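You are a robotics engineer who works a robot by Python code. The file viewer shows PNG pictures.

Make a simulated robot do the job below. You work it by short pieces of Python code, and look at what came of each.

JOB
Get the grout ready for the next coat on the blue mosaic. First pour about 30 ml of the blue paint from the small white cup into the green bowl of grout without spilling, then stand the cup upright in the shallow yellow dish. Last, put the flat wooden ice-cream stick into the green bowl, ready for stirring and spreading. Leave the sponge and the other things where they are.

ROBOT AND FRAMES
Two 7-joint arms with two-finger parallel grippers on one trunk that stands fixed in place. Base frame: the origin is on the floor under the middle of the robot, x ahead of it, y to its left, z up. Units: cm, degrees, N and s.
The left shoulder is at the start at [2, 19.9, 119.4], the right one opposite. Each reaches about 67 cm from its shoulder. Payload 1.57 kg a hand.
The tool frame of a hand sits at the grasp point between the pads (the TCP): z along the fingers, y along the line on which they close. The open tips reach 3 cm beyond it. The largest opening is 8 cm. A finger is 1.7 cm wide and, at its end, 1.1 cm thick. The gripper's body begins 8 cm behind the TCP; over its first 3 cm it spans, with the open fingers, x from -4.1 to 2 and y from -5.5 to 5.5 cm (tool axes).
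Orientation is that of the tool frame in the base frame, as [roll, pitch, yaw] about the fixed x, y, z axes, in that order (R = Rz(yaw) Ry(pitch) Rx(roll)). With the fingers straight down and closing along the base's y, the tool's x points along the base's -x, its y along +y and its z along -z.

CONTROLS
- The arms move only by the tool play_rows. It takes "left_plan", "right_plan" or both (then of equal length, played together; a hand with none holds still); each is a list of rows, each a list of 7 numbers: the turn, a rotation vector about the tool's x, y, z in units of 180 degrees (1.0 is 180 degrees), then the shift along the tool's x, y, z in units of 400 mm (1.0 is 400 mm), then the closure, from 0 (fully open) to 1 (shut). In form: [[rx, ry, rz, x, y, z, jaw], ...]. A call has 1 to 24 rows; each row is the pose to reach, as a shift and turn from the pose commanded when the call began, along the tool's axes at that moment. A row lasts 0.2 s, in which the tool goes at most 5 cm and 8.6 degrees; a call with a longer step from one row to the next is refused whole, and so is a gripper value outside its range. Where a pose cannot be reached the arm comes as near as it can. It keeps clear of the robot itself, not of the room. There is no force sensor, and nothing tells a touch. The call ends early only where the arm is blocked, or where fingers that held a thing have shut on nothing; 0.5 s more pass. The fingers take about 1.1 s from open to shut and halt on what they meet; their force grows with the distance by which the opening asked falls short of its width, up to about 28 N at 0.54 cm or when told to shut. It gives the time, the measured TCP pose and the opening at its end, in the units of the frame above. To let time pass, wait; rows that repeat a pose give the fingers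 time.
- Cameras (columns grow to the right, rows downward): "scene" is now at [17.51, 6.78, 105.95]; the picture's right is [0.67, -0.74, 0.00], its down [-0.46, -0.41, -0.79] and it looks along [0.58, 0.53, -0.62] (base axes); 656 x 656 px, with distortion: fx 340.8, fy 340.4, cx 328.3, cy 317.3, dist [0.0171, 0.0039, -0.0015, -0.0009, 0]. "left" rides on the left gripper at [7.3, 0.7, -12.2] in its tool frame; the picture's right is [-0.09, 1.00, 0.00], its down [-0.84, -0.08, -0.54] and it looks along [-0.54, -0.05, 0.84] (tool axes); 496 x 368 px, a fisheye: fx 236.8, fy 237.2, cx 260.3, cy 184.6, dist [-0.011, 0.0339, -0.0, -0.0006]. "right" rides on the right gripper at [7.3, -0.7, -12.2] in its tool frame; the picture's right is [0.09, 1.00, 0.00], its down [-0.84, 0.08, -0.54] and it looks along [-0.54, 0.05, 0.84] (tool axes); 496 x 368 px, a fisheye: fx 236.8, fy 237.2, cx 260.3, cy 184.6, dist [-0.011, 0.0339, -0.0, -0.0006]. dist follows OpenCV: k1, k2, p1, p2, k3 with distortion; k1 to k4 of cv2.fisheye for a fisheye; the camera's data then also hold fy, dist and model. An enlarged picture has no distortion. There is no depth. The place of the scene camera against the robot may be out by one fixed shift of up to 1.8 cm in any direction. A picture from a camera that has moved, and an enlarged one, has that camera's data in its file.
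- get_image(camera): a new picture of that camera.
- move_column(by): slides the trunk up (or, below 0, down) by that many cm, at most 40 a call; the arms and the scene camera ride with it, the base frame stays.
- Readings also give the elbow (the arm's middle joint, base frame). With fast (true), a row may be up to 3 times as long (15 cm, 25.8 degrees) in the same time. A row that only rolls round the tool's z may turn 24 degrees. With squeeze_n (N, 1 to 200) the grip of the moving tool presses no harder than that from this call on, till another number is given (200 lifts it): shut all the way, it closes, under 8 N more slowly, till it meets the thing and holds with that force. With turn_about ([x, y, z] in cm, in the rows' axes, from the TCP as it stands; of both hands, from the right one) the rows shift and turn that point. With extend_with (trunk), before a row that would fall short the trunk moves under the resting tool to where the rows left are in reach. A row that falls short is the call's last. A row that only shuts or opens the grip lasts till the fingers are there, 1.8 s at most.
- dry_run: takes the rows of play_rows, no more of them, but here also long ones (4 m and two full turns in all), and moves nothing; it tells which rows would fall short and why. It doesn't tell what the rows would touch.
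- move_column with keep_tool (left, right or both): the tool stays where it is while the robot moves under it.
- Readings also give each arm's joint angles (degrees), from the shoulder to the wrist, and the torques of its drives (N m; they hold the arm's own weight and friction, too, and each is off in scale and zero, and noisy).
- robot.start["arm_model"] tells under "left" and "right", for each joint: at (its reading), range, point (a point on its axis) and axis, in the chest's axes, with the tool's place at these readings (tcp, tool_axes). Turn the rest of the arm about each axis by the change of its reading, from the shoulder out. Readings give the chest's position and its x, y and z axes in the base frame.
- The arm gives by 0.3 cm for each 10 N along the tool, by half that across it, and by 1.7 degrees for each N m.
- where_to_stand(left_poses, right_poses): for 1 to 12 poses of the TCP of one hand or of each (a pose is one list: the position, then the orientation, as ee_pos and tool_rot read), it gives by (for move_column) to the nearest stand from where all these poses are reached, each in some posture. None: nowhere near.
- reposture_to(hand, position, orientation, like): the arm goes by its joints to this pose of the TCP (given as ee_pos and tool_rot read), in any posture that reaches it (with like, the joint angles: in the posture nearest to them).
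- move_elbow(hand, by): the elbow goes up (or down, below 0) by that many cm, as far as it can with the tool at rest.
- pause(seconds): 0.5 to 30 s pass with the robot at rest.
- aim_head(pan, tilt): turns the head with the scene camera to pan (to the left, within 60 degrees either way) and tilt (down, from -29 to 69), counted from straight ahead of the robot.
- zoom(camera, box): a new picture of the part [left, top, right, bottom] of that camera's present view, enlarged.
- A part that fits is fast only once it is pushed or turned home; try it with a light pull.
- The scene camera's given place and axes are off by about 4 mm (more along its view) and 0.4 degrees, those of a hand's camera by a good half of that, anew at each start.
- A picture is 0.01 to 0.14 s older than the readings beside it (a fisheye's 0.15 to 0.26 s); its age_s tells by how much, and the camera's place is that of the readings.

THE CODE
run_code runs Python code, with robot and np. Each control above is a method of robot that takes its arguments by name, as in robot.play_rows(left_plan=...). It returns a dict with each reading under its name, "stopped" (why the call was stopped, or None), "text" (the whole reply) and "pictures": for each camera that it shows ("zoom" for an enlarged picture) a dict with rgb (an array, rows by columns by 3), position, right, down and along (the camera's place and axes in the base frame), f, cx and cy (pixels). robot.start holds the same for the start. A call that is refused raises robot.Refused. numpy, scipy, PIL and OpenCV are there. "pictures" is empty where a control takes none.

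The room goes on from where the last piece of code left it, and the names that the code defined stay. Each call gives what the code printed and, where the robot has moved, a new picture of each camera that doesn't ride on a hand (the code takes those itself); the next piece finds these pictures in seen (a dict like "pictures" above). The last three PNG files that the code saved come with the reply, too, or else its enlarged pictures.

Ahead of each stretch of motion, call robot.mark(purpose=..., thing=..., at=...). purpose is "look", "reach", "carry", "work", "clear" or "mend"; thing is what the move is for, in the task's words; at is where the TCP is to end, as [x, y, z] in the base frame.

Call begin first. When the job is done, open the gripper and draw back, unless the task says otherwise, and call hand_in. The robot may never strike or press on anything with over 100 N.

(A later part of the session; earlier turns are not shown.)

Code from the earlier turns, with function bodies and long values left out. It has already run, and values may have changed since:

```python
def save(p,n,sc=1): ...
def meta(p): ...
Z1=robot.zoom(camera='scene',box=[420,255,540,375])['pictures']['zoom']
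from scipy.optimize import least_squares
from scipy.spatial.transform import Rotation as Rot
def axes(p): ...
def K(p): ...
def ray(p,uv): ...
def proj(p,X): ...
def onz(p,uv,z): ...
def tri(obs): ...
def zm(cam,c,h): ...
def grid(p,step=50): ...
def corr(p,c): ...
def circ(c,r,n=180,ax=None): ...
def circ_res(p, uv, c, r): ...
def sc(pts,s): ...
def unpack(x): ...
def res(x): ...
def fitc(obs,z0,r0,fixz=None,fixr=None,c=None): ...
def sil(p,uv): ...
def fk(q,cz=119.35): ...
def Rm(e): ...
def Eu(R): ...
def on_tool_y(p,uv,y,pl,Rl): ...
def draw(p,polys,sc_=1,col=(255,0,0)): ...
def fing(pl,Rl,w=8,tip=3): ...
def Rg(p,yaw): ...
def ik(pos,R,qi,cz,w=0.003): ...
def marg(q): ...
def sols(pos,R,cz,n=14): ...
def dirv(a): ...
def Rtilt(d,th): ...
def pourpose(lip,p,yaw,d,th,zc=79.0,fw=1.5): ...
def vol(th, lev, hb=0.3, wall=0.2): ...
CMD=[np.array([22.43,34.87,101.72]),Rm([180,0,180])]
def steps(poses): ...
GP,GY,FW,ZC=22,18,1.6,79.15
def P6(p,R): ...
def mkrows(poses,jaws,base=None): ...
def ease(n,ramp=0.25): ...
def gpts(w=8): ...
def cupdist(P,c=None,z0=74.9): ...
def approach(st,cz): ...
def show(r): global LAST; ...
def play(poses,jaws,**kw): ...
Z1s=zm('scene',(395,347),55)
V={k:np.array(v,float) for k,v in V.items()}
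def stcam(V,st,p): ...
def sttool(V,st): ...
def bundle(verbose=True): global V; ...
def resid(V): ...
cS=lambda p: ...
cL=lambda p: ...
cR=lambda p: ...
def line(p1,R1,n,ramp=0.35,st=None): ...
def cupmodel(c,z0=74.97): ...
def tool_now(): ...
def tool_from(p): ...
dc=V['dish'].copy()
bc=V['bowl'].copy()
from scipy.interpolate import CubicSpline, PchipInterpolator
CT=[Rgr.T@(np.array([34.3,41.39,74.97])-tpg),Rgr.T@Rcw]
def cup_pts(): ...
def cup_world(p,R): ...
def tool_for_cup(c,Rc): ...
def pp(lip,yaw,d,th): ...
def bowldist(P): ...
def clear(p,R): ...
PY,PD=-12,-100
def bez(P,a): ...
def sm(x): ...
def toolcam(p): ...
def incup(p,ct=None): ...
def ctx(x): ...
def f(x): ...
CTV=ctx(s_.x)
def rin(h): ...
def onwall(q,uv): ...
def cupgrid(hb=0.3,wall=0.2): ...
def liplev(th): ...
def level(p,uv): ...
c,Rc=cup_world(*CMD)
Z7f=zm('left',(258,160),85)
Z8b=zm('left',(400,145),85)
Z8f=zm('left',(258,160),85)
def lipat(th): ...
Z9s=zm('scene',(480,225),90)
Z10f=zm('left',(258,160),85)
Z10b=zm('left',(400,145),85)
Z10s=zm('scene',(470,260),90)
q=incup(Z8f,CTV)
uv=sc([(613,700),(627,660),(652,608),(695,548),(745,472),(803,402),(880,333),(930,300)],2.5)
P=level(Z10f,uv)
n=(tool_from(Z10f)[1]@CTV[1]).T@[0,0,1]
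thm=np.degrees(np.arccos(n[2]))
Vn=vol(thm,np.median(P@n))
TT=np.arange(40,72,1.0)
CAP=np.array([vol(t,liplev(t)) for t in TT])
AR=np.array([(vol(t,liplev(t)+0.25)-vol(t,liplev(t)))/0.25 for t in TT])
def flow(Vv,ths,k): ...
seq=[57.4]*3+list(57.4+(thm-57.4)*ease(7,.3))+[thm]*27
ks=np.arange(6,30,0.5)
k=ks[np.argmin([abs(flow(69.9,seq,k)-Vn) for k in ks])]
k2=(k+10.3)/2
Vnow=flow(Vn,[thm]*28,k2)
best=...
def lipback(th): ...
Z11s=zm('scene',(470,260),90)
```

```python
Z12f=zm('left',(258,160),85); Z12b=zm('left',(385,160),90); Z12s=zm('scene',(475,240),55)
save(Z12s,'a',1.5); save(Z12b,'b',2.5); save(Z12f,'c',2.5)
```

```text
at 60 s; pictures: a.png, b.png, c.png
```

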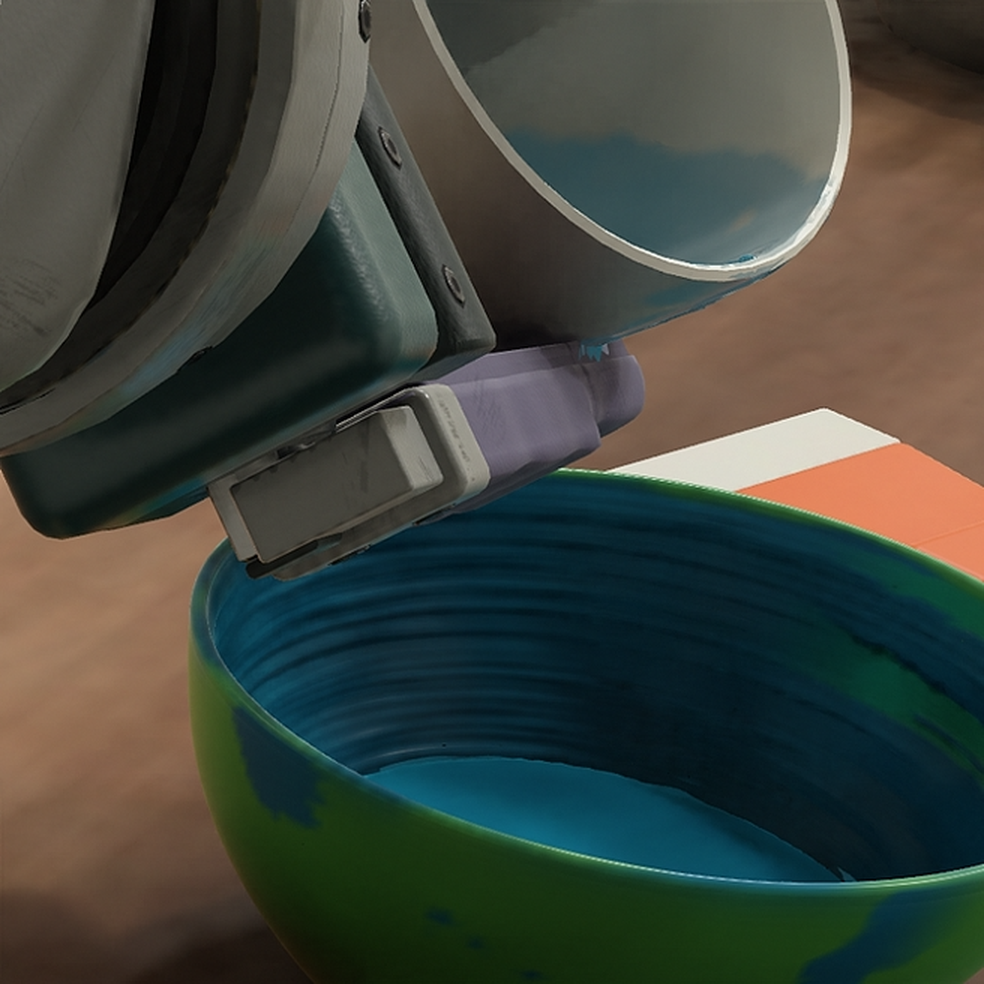

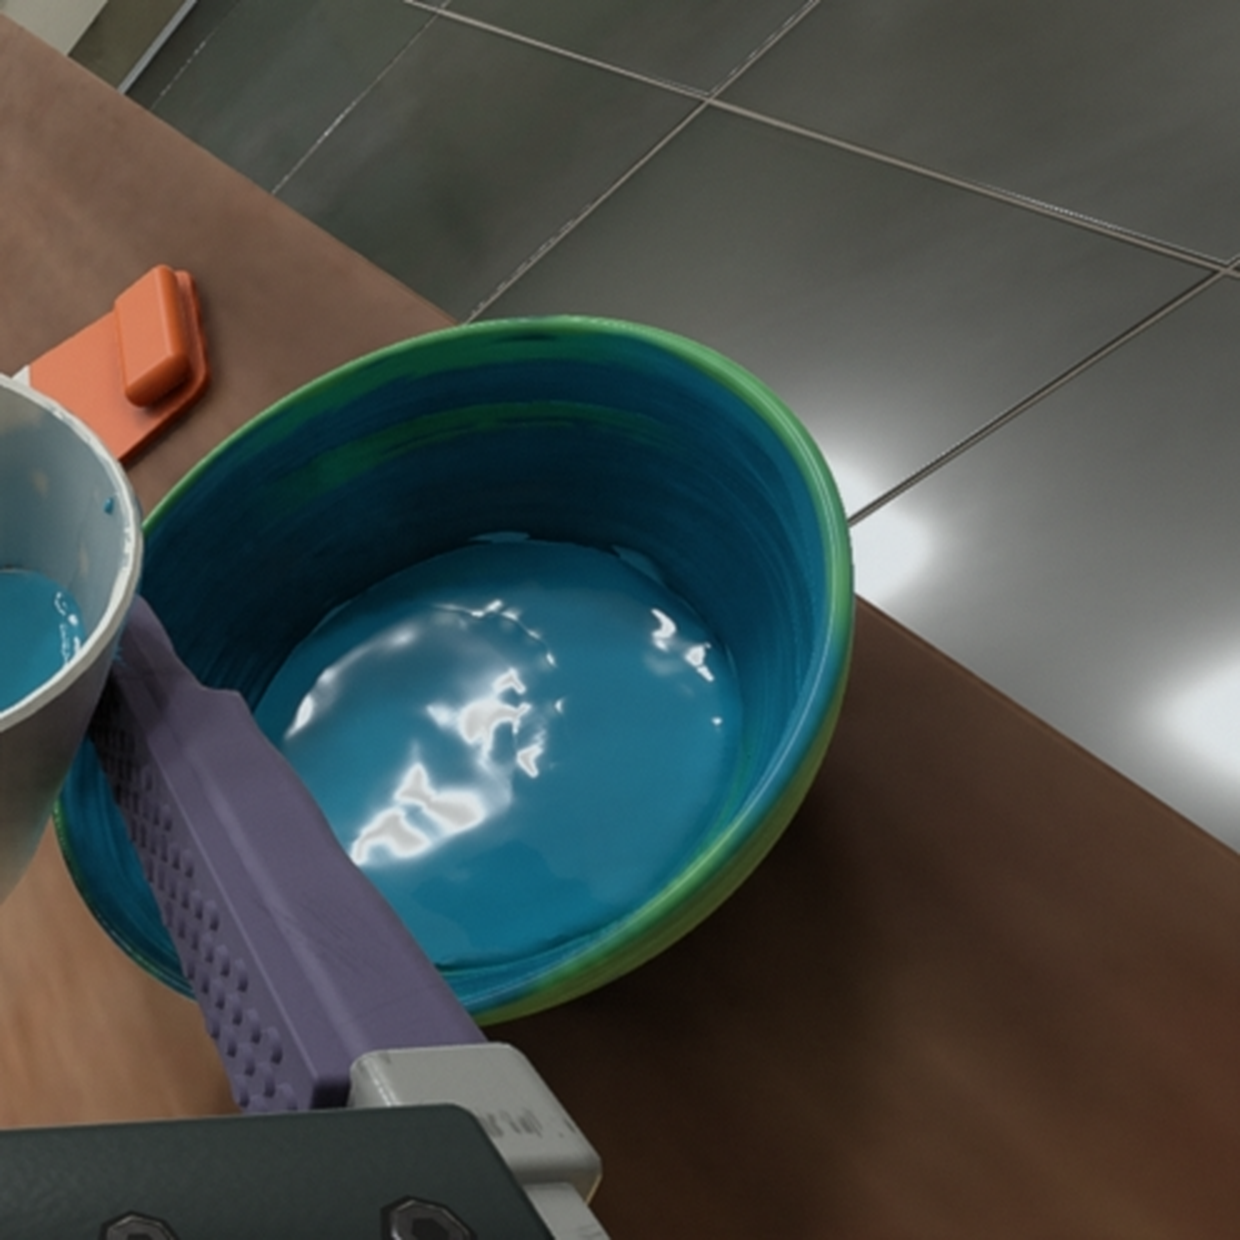

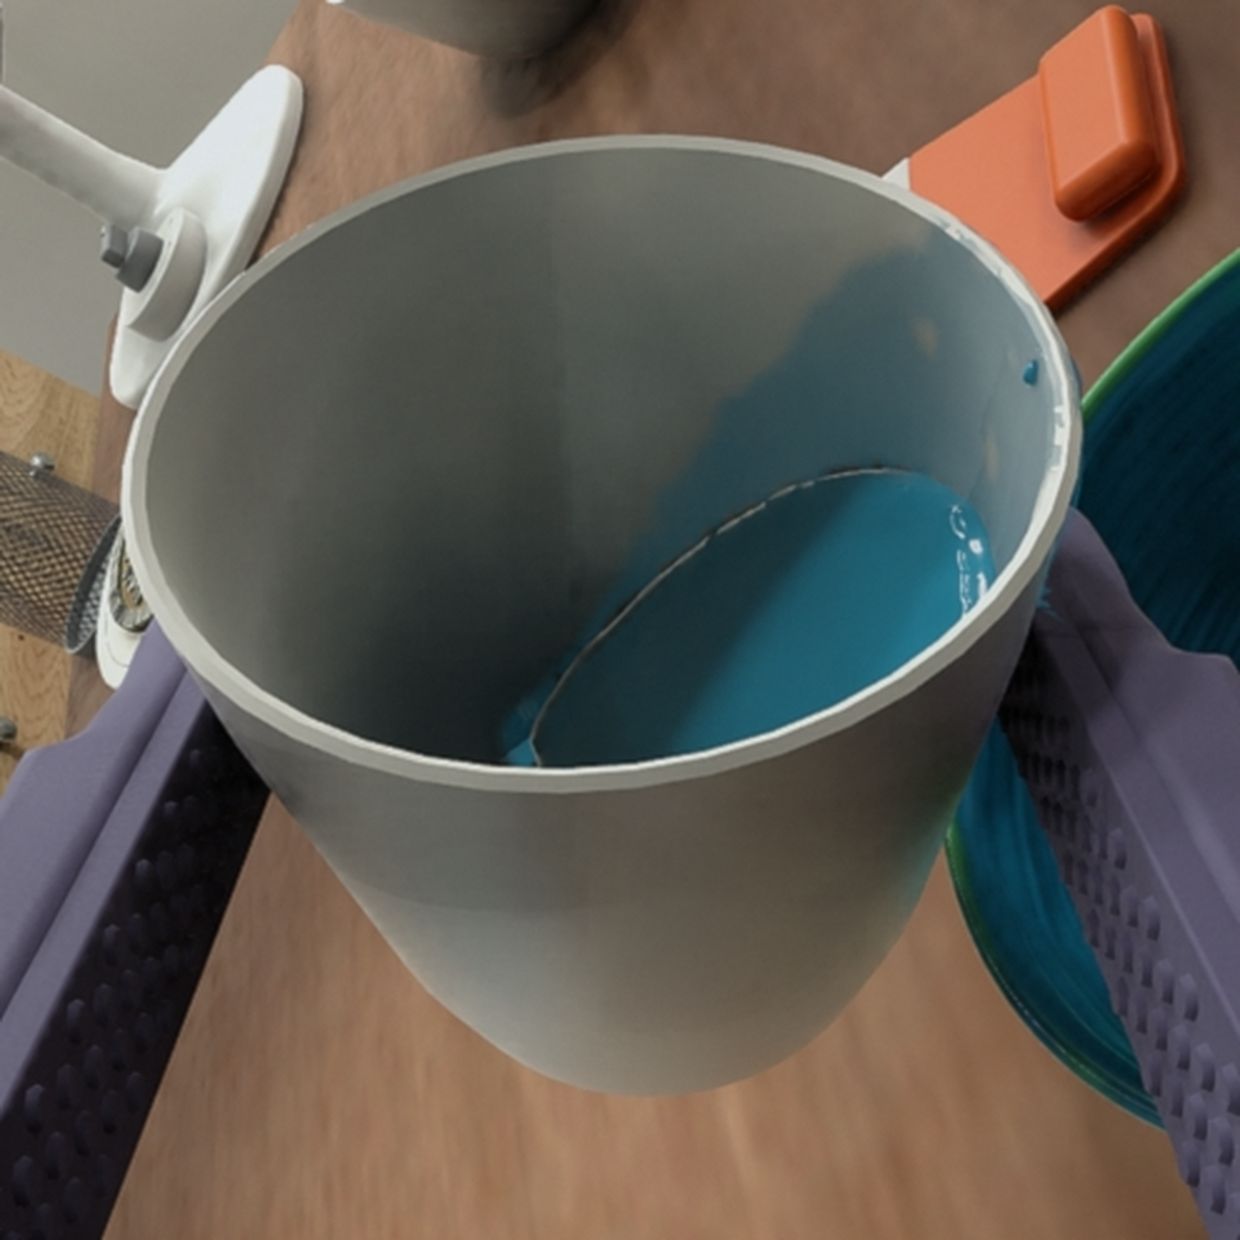

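```python
level(Z12f,sc([(534,733),(560,685),(610,626),(670,568),(740,517),(800,485),(870,470),(940,482),(985,535),(995,575)],2.5))
def bowl_level(Z,rim,edge):
    q=cL(Z); rim=sc(rim,2.5); edge=sc(edge,2.5)
    s1=least_squares(lambda x:np.r_[circ_res(q,rim,x,5.8),(x-np.r_[bc,80.7])/0.3],np.r_[bc,80.7]); c=s1.x
    s2=least_squares(lambda x:circ_res(q,edge,np.r_[c[:2],x[0]],x[1]),[77,4]); print('rim',c,s1.fun.round(0),'level below rim',(c[2]-s2.x[0]).round(2),'r',s2.x[1].round(2),s2.fun.round(0))
bowl_level(Z8b,[(100,553),(300,341),(580,247),(780,322),(200,428)],[(257,780),(290,680),(400,582),(560,525),(680,550),(750,650),(700,835),(600,930),(460,970),(330,930)])
bowl_level(Z10b,[(100,532),(300,316),(555,233),(740,318),(200,405)],[(240,780),(285,650),(400,537),(540,488),(680,528),(748,620),(440,977),(330,945),(262,865)])
bowl_level(Z12b,[(200,459),(350,360),(570,315),(760,388),(845,530)],[(258,708),(340,605),(440,555),(540,539),(660,582),(730,670),(735,770),(600,926),(460,965)])
```

```text
tilt 45.28 levels [1.24 1.24 1.17 1.18 1.19 1.22 1.2  1.21 1.21 1.22] lip 2.58 vol 50.2
  free plane [-0.02  0.71  0.7 ] [-0.01  0.71  0.71] 44.97 51.4
rim [57.87 16.51 80.58] [-0.  2. -0. -0. -1.  1. -0. -0.] level below rim 4.24 r 3.75 [-1.  4. -1.  3.  4. -0. -2.  3.  0. -9.]
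rim [57.42 16.72 80.83] [ 1.  1. -0.  0. -2. -0.  1.  0.] level below rim 3.83 r 3.85 [ 1.  3.  5.  6.  1.  2.  0. -7. -9.]
rim [57.31 16.66 80.86] [-0.  1.  0. -1.  1. -1.  0.  1.] level below rim 3.87 r 4.01 [-4.  0.  1.  3.  0.  3.  5. -1. -6.]
at 60 s; pictures: none, as the robot has not moved
```

```python
DY=33
def Rz(a): return Rot.from_euler('z',a,degrees=True).as_matrix()
pdh,Rd=tool_for_cup(np.r_[dc,78.6],Rz(DY))
car=[]; N=24
for i in range(1,N+1):
    u=i/N; th=45*(1-sm(u/0.42)); a=sm((u-0.1)/0.9)
    p=bez([CMD[0],CMD[0]+[-1,5,3.5],[42,44,89],pdh+[0,0,5],pdh],a)
    car.append((p,Rtilt(PD,th)@Rz(PY+(DY-PY)*sm((u-0.25)/0.7))@CT[1].T))
t=robot.dry_run(left_plan=mkrows(car,1))['text']; cl=[clear(p,R)[0].item() for p,R in car]; print(t,steps(car).max(0),cl[:10])
assert t.startswith('every') and min(cl)>0.8 and steps(car)[:,0].max()<5
robot.mark(purpose='carry',thing='small white cup to the shallow yellow dish',at=[float(v) for v in pdh-[0,0,3.4]])
r=play(car,1)
L13=robot.get_image(camera='left')['pictures']['left']; Z13f=zm('left',(258,185),100); Z13s=zm('scene',(135,215),58)
dm=[circ(np.r_[dc,77.8],5.03)]; c,Rc=cup_world(*CMD)
save(draw(cL(Z13f),dm,2.5),'a'); save(draw(cS(Z13s),dm+[circ([0,0,7.53],4.01)@Rc.T+c,circ([0,0,0],2.9)@Rc.T+c],2),'b')
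```

```text
every row is in reach [4.26 6.62] [0.75, 0.56, 0.59, 0.85, 1.18, 1.59, 2.16, 3.28, 5.24, 8.09]
Traceback (most recent call last):
  File "code41", line 11, in <module>
    assert t.startswith('every') and min(cl)>0.8 and steps(car)[:,0].max()<5
           ^^^^^^^^^^^^^^^^^^^^^^^^^^^^^^^^^^^^^^^^^^^^^^^^^^^^^^^^^^^^^^^^^
AssertionError
at 60 s; pictures: scene
```

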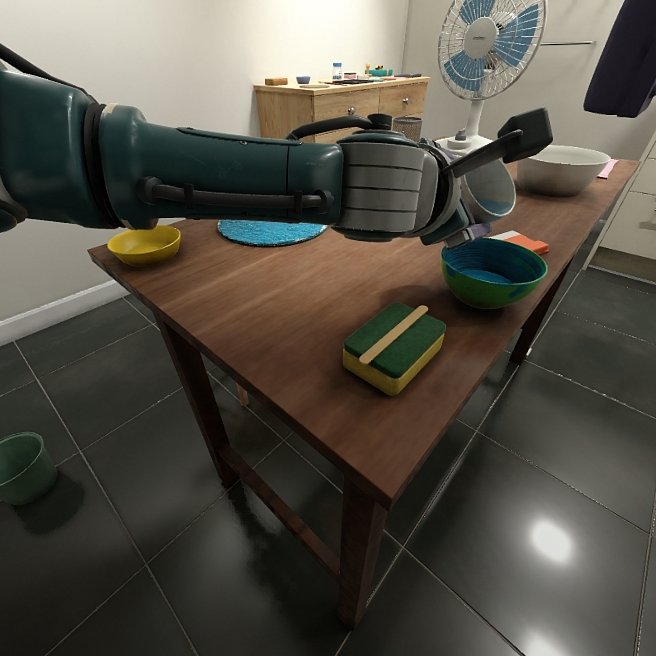

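```python
car=[]
for i in range(1,N+1):
    u=i/N; th=45*(1-sm((u-0.02)/0.42)); a=sm((u-0.1)/0.9)
    p=bez([CMD[0],CMD[0]+[-1,5,1.5],[42,44,88.5],pdh+[0,0,5],pdh],a)+np.array([0,0,1.5])*sm(u/0.18)*(1-a)
    car.append((p,Rtilt(PD,th)@Rz(PY+(DY-PY)*sm((u-0.25)/0.7))@CT[1].T))
t=robot.dry_run(left_plan=mkrows(car,1))['text']; cl=[clear(p,R)[0].item() for p,R in car]; print(t,steps(car).max(0),cl[:10])
assert t.startswith('every') and min(cl)>0.9 and steps(car)[:,0].max()<5
robot.mark(purpose='carry',thing='small white cup to the shallow yellow dish',at=[float(v) for v in pdh-[0,0,3.4]])
r=play(car,1)
L13=robot.get_image(camera='left')['pictures']['left']; Z13f=zm('left',(258,185),100); Z13s=zm('scene',(135,215),58)
dm=[circ(np.r_[dc,77.8],5.03)]; c,Rc=cup_world(*CMD)
save(draw(cL(Z13f),dm,2.5),'a'); save(draw(cS(Z13s),dm+[circ([0,0,7.53],4.01)@Rc.T+c,circ([0,0,0],2.9)@Rc.T+c],2),'b')
```

```text
every row is in reach [4.26 6.67] [0.98, 1.28, 1.69, 2.05, 2.21, 2.39, 2.76, 3.66, 5.44, 8.16]
stopped None t 64.6 pos [33.62, 58.62, 83.43] rot [-179.3, -68.0, 32.1] w 7.28 q [-27.2, 55.1, 15.5, 81.5, -13.6, -15.6, -100.6] tq [3.36, 7.67, 4.96, 2.4, -0.25, 0.15, -0.04] chest [-0.02, 0.01, 112.45]
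  cmd [33.56 58.6  83.46] dpos [ 0.06  0.02 -0.03] drot [ 0.22  0.14 -0.25]
at 65 s; pictures: scene, a.png, b.png
```

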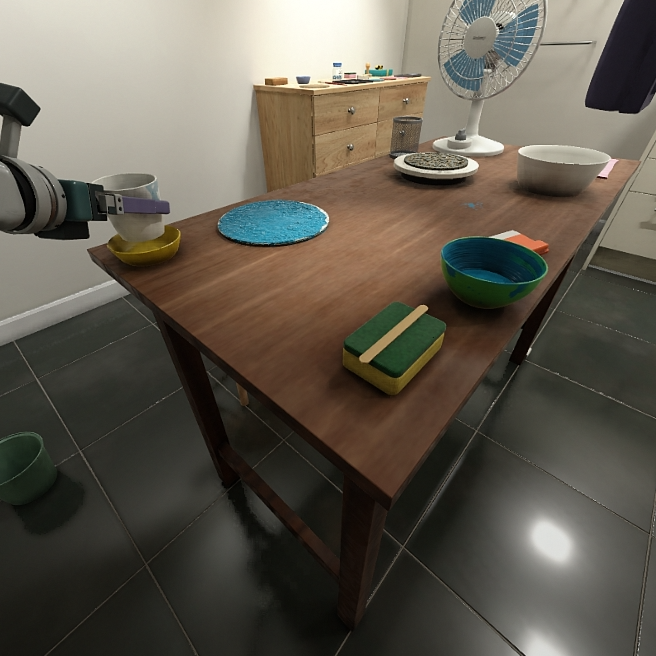

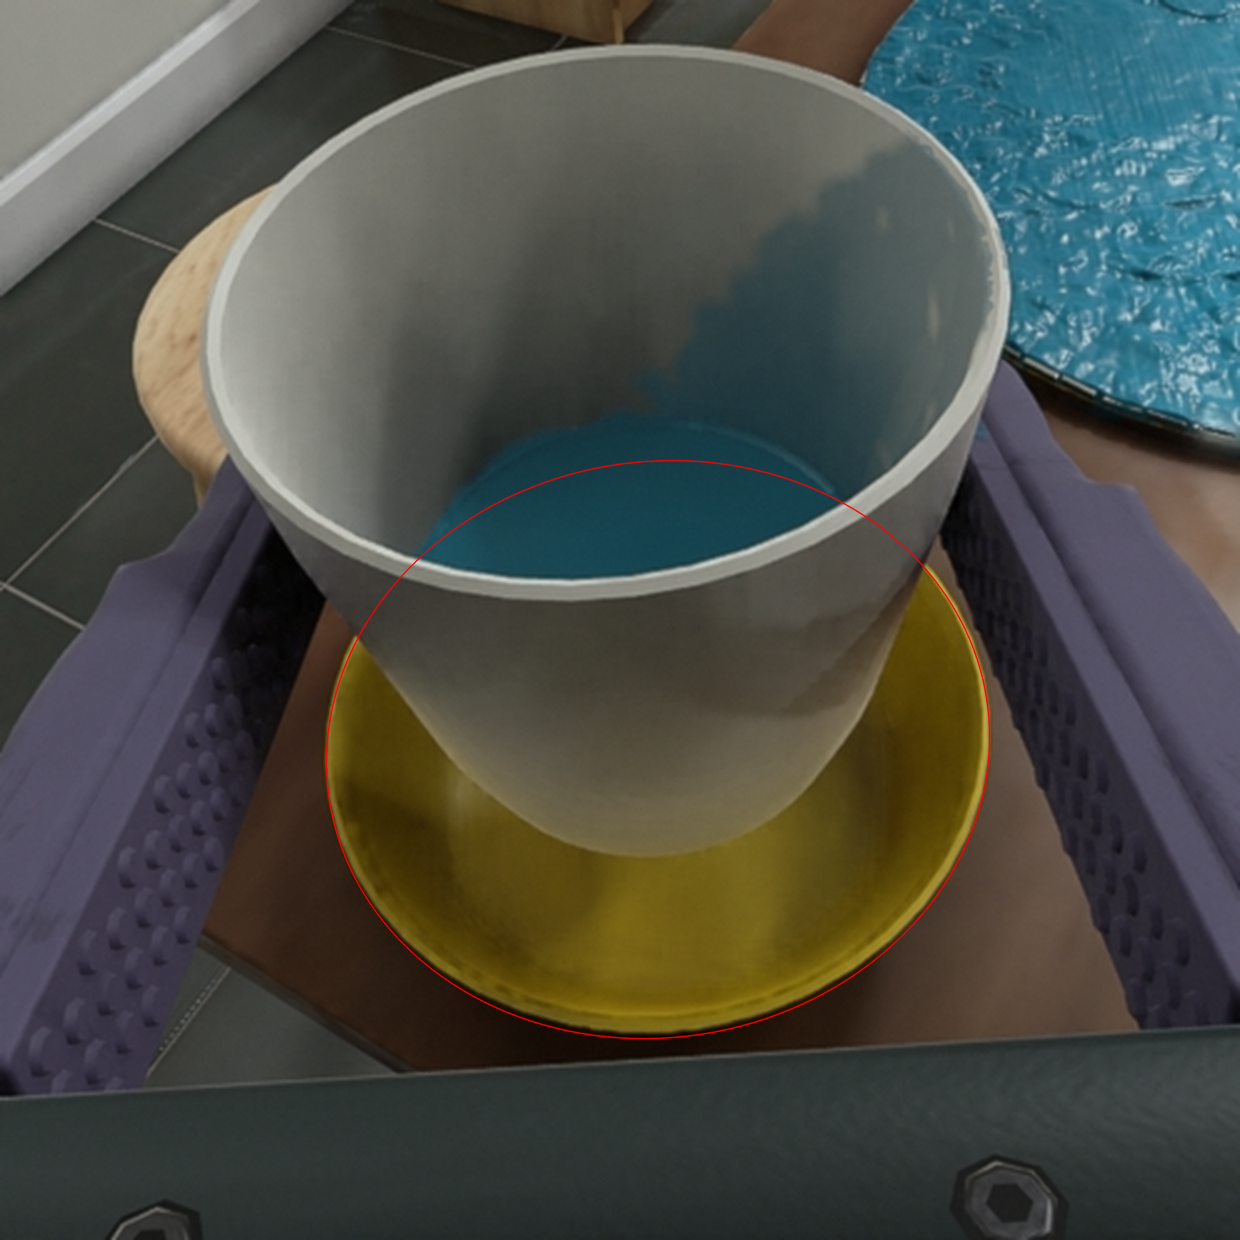

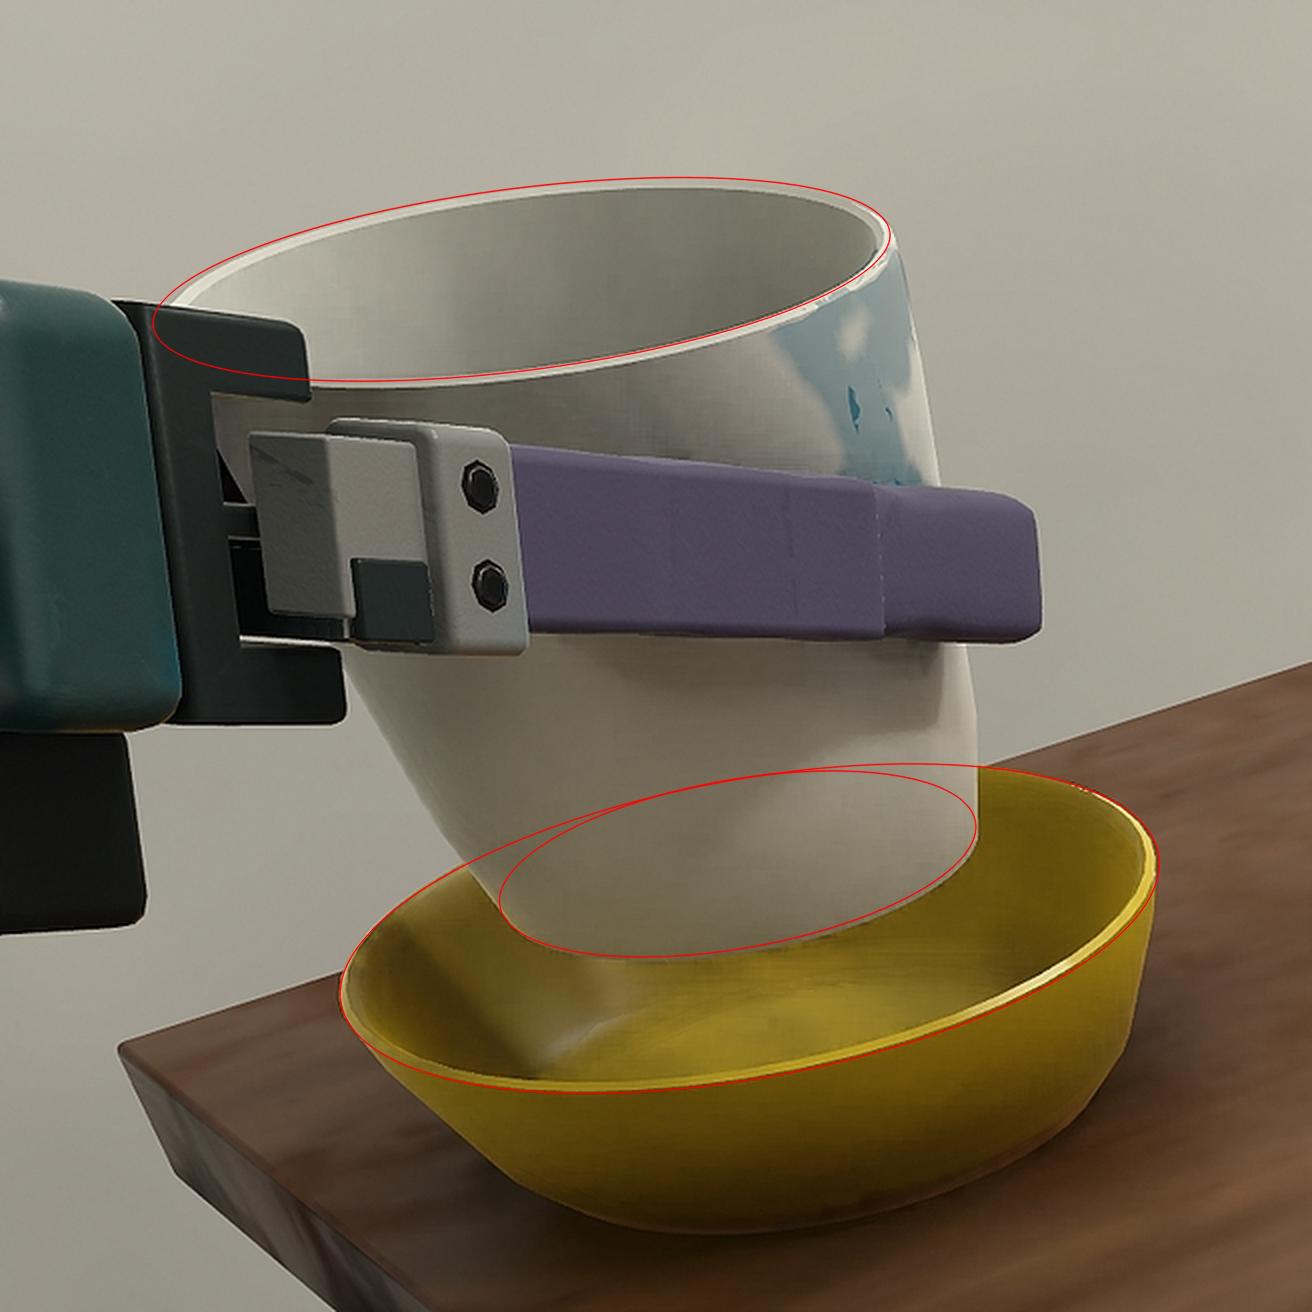

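```python
pdl,_=tool_for_cup(np.r_[dc,75.17],Rz(DY))
r=play(line(pdl,Rd,9,0.5),1)
Z14f=zm('left',(258,160),85); Z14s=zm('scene',(135,225),58)
c,Rc=cup_world(*CMD)
save(draw(cL(Z14f),dm,2.5),'a'); save(draw(cS(Z14s),dm+[circ([0,0,7.53],4.01)@Rc.T+c],2),'b')
```

```text
stopped None t 67.0 pos [33.73, 58.52, 80.24] rot [-179.7, -68.4, 32.6] w 7.28 q [-18.9, 47.9, 13.4, 72.7, -20.6, -9.3, -102.5] tq [1.59, 5.48, 2.56, 0.55, -0.07, -0.34, -0.11] chest [-0.0, 0.04, 112.47]
  cmd [33.56 58.6  80.03] dpos [ 0.17 -0.08  0.21] drot [ 0.31 -0.28 -0.12]
at 68 s; pictures: scene, a.png, b.png
```

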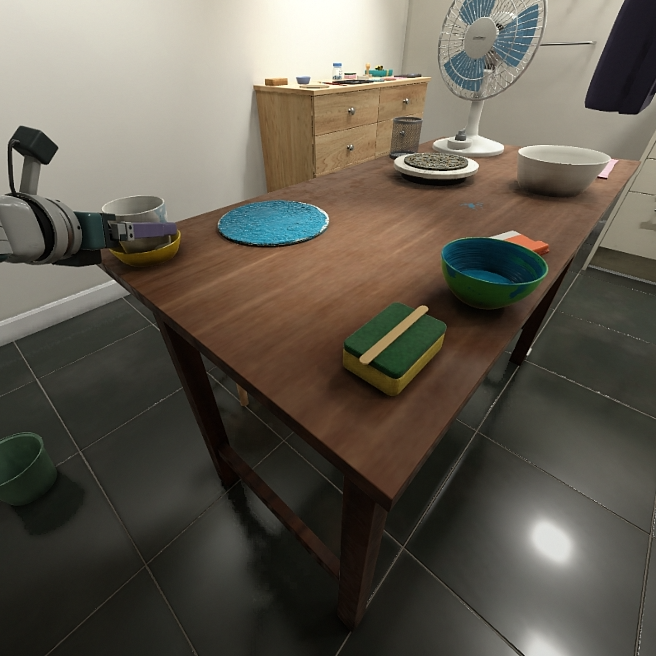

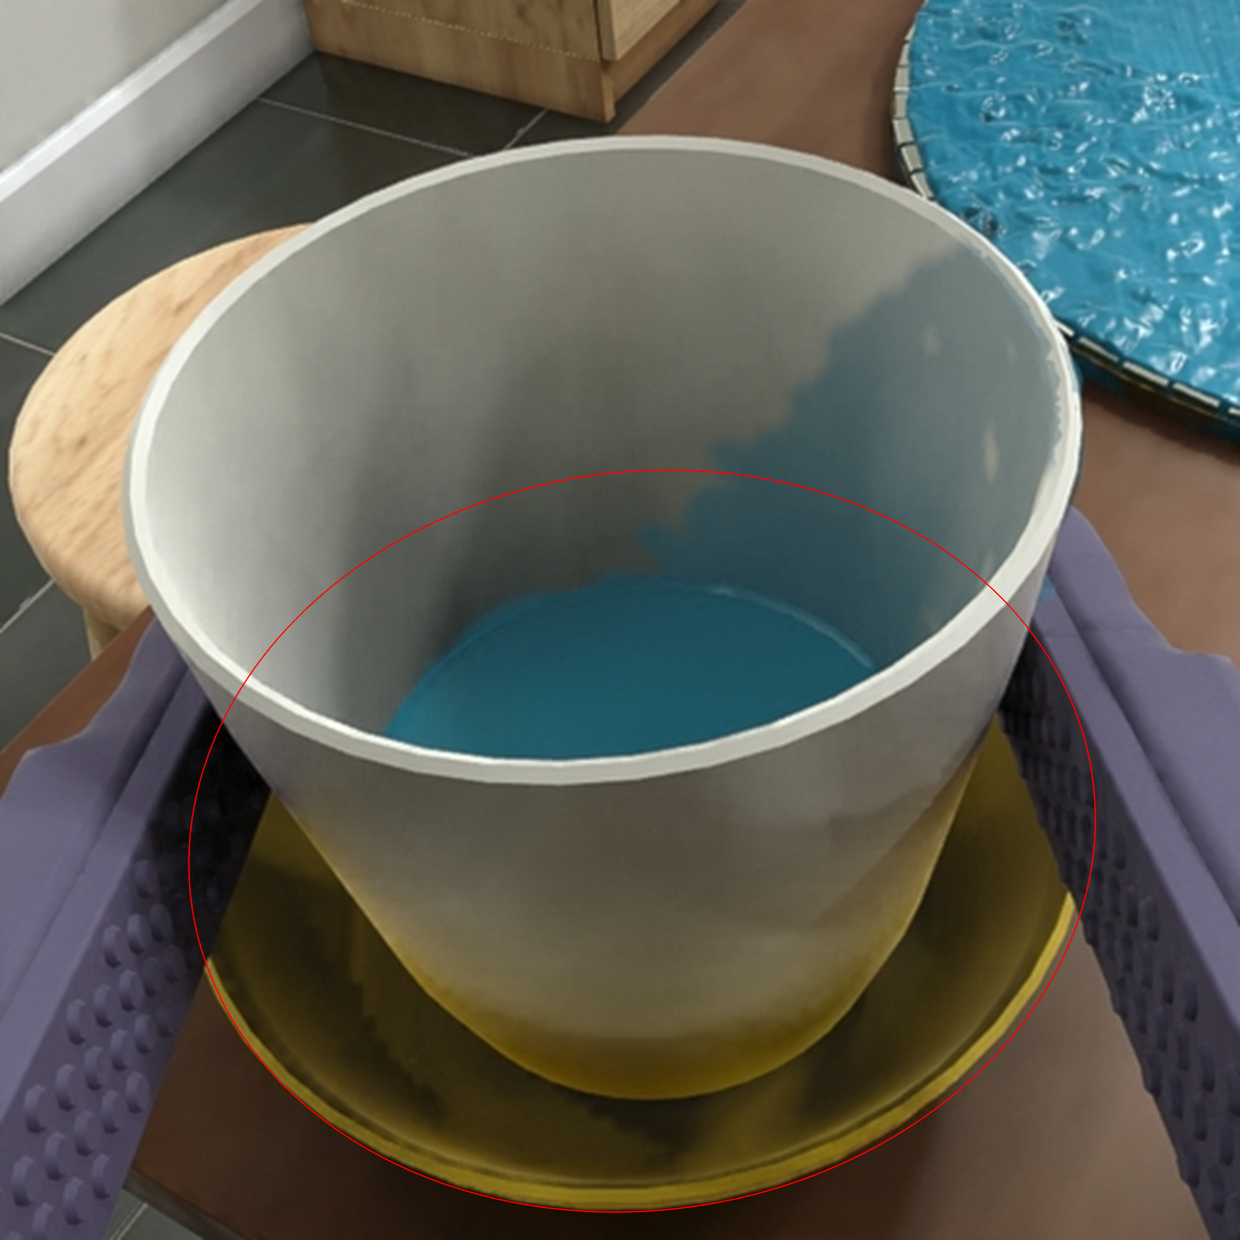

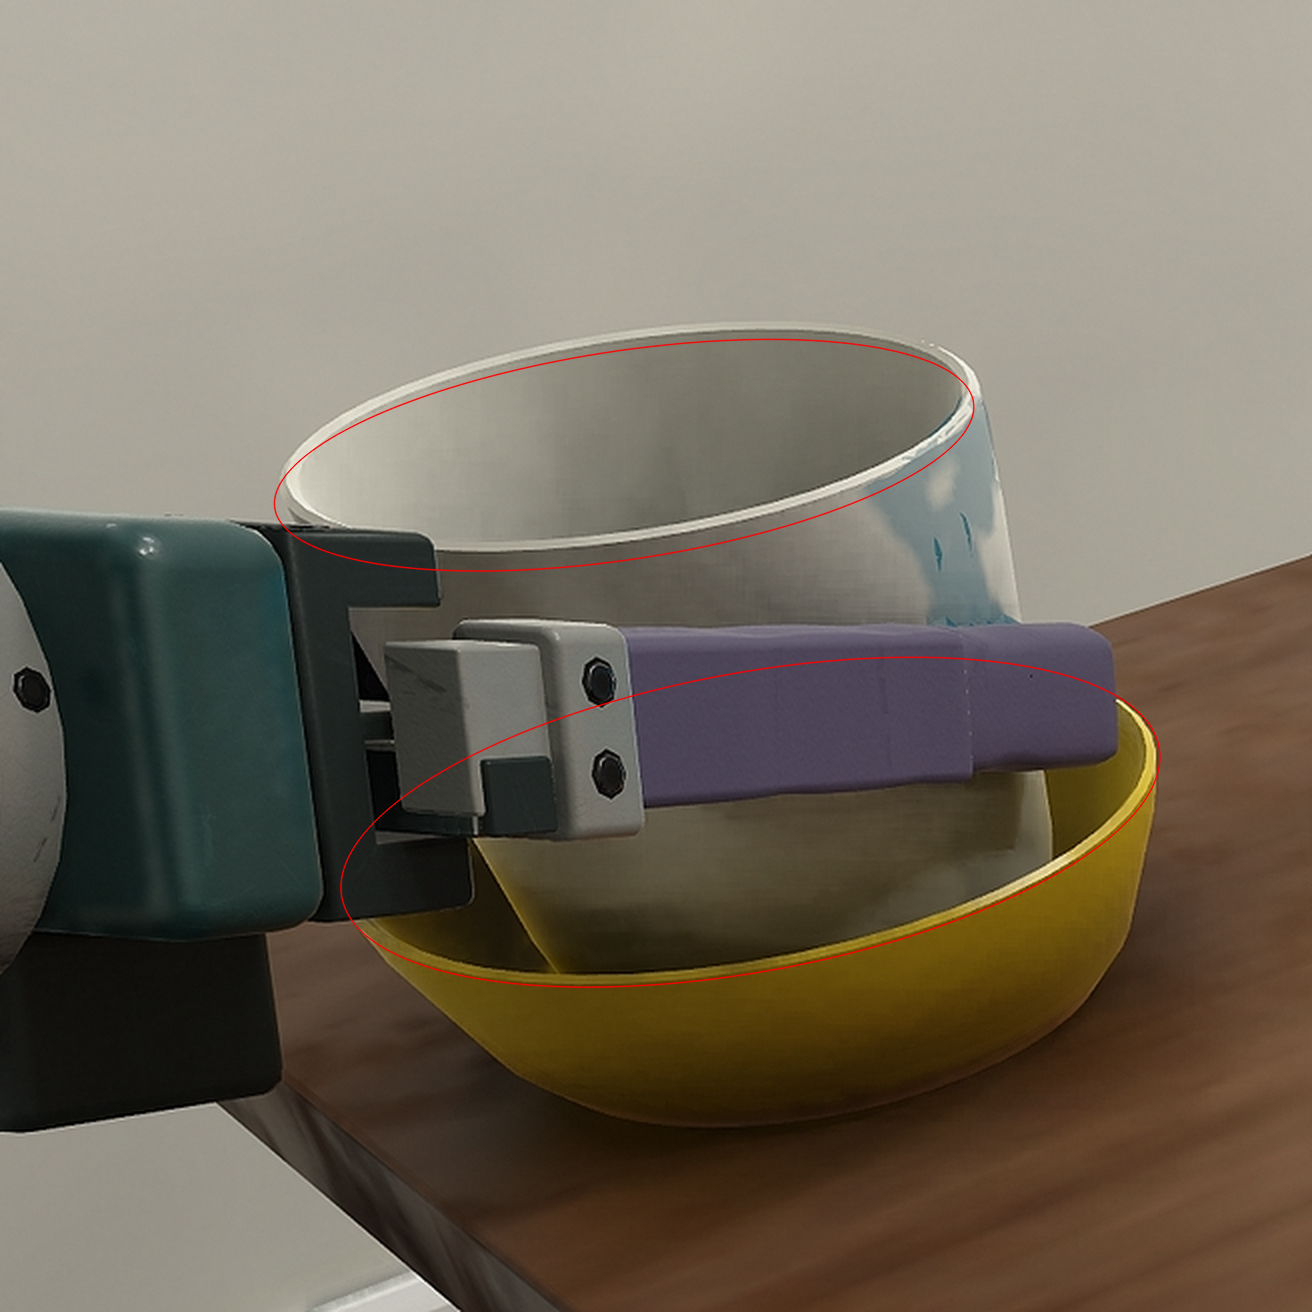

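```python
level(Z14f,sc([(392,733),(440,665),(520,608),(650,581),(760,596),(830,630),(875,668)],2.5))
sn,sf=V['sn'].copy(),V['sf'].copy(); su=(sf-sn)/np.linalg.norm(sf-sn); print(sn,sf,np.linalg.norm(sf-sn))
q=cS(Z1s); E=onz(q,sc([(400,630),(800,283),(450,740),(900,335)],2),78.45); print(E)
print('sponge edges',onz(q,sc([(200,698),(480,858),(800,157),(1120,305)],2),78.25))
# bowl outer profile from silhouette
def silb(p,uv,zs):
    d=ray(p,uv); o=p['position']
    return [(z,np.linalg.norm((o+d*((z-o[2])/d[:,2])[:,None])[:,:2]-bc,axis=1).min().round(2)) for z in zs]
ol=np.array([(60,280),(64,325),(78,370),(100,412),(130,450),(170,484),(210,506),(260,522),(310,526),(360,520),(420,503),(470,478),(510,447),(545,408),(568,370)],float)
ol=CubicSpline(np.arange(len(ol)),ol)(np.linspace(0,len(ol)-1,300)); print(np.array(silb(cS(Z1),ol,np.arange(75,80.8,0.5))).T)
SP=78; SY=np.degrees(np.arctan2(su[1],su[0])); Rs=Rg(SP,SY); gp=sf-4.8*su; gp[2]=78.25
corner=np.array([-0.84,0,3.0])
ps=gp-0.3*su-Rs@corner; psp=ps+[0,0,2.0]; print(ps)
pb=pdl-6.5*Rd[:,2]
def place(al,phi=0,lift=0.25,over=1.9):
    u=np.array([np.cos(np.radians(al))*dirv(phi)[0],np.cos(np.radians(al))*dirv(phi)[1],np.sin(np.radians(al))])
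    T=Rz(phi)@Rot.from_euler('y',-al,degrees=True).as_matrix()@Rz(-SY)
    hi=np.r_[bc,80.77+lift]+5.62*dirv(phi)+over*u
    return hi+T@(ps-np.r_[sf[:2],78.25]),T@Rs,hi-11.45*u
ppl,Rpl,lo=place(33,-3); print(ppl,lo,lo[:2]-bc)
test=[(pb,Rd),(np.array([30,42,89]),Rg(45,20)),(psp+[0,0,3],Rs),(ps,Rs),(ps+[0,0,5],Rs),(ppl+[0,0,7],Rg(55,-3)),(ppl,Rpl),(ppl-10*Rpl[:,2],Rpl)]
print(robot.dry_run(left_plan=mkrows(test,0))['text'])
q=np.array(LAST['left_joint angles'])
for p,R in test: q,e=ik(p,R,q,112.45); print(q.round(0),round(e,2))
```

```text
tilt 0.55 levels [1.99 2.06 2.11 2.06 2.04 2.02 2.02] lip 7.51 vol 50.3
  free plane [0.01 0.   1.  ] [-0.03 -0.    1.  ] 1.86 47.4
[35.47 18.89 78.46] [46.92 18.83 78.45] 11.442140203589537
[[38.02 19.37 78.45]
 [43.97 19.4  78.45]
 [37.27 18.35 78.45]
 [43.91 18.37 78.45]]
sponge edges [[36.53 20.19 78.25]
 [36.57 17.56 78.25]
 [45.85 20.53 78.25]
 [45.81 17.26 78.25]]
[[75.   75.5  76.   76.5  77.   77.5  78.   78.5  79.   79.5  80.   80.5 ]
 [ 2.43  3.02  3.58  4.05  4.45  4.78  5.06  5.29  5.48  5.61  5.7   5.81]]
[42.01 18.86 81.36]
[58.89 16.45 81.99] [55.1  16.65 75.82] [-2.39  0.13]
every row is in reach
[ -41.   43.   27.   96.  -19.  -17. -103.] 0.0
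[ -62.   62.   47.  132.   35.  -53. -128.] 0.01
[ -66.  147.   41.   95.   99.  -45. -126.] 1.04
[ -66.  147.   31.   99.   93.  -32. -120.] 3.6
[ -66.  147.   41.   95.   99.  -45. -126.] 1.04
[ -66.  147.   39.   85.   78.  -23. -118.] 8.3
[-66. 147.  29.  92.  34. -17. -74.] 11.71
[-66. 147.  37.  98.  42. -30. -81.] 2.94
at 68 s; pictures: scene
```

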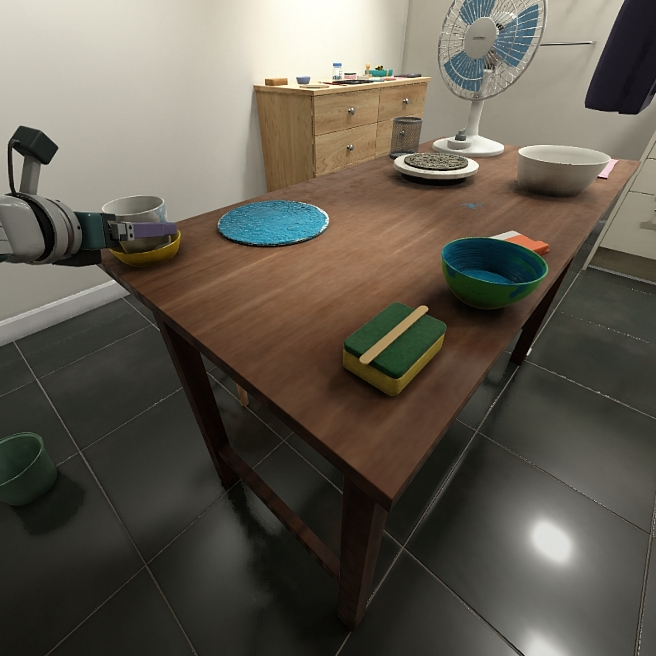

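```python
p0=CMD[0]+np.array([0.05,-0.03,0.12])
pb=p0-6.5*Rd[:,2]
wd=[(CMD[0].copy(),Rd)]+line(pb,Rd,7,0.45,st=(p0,Rd))
re=[];jw=[]
for a in ease(20,0.35):
    p=bez([pb,pb+[-2,-4,6],[35,36,90],psp+[-0.5,0,6.5],psp],a)
    re.append((p,Rg(GP+(SP-GP)*sm(a/0.92),DY+(SY-DY)*sm(a/0.92)))); jw.append(float(0.65*sm((a-0.3)/0.5)))
cl=np.array([cupdist(gpts(8*(1-j))@R.T+p,dc,75.35).min() for (p,R),j in zip(re,jw)])
t=robot.dry_run(left_plan=mkrows([wd[-1]]+re,0))['text']; print(t,cl[:8],steps([wd[-1]]+re)[1:].max(0))
assert t.startswith('every') and cl.min()>1.5 and steps([wd[-1]]+re)[1:,0].max()<5
robot.mark(purpose='clear',thing='small white cup',at=[float(v) for v in pb])
r=play(wd,0)
assert not r['stopped'] and r['left_gripper_width']>7.9
robot.mark(purpose='reach',thing='flat wooden ice-cream stick',at=[float(v) for v in ps])
r=play(re,jw)
L15=robot.get_image(camera='left')['pictures']['left']; Z15f=zm('left',(260,180),62); Z15s=zm('scene',(395,335),55); Z15d=zm('scene',(135,225),58)
save(Z15f,'a',2.5); save(Z15s,'b',2); save(Z15d,'c')
```

```text
every row is in reach [2.01 2.03 2.13 2.43 2.89 3.71 5.16 7.71] [4.23 8.15]
stopped None t 70.1 pos [28.5, 55.4, 82.57] rot [-179.9, -67.9, 33.1] w 8.0 q [-41.4, 43.2, 27.5, 96.7, -16.0, -17.7, -105.6] tq [1.6, 5.58, 4.13, 2.8, -0.2, 0.08, -0.03] chest [-0.02, 0.02, 112.4]
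  cmd [28.56 55.28 82.58] dpos [-0.06  0.12 -0.01] drot [-0.02  0.1   0.19]
stopped None t 75.9 pos [42.15, 18.83, 83.22] rot [-179.7, -12.1, -0.5] w 2.79 q [47.4, 29.6, -43.3, 88.2, 43.9, -97.1, -144.7] tq [9.33, 1.32, 3.72, 2.89, -0.09, 0.17, -0.02] chest [-0.0, 0.04, 112.3]
  cmd [42.01 18.86 83.36] dpos [ 0.14 -0.03 -0.14] drot [ 0.29 -0.1  -0.17]
at 76 s; pictures: scene, a.png, b.png, c.png
```

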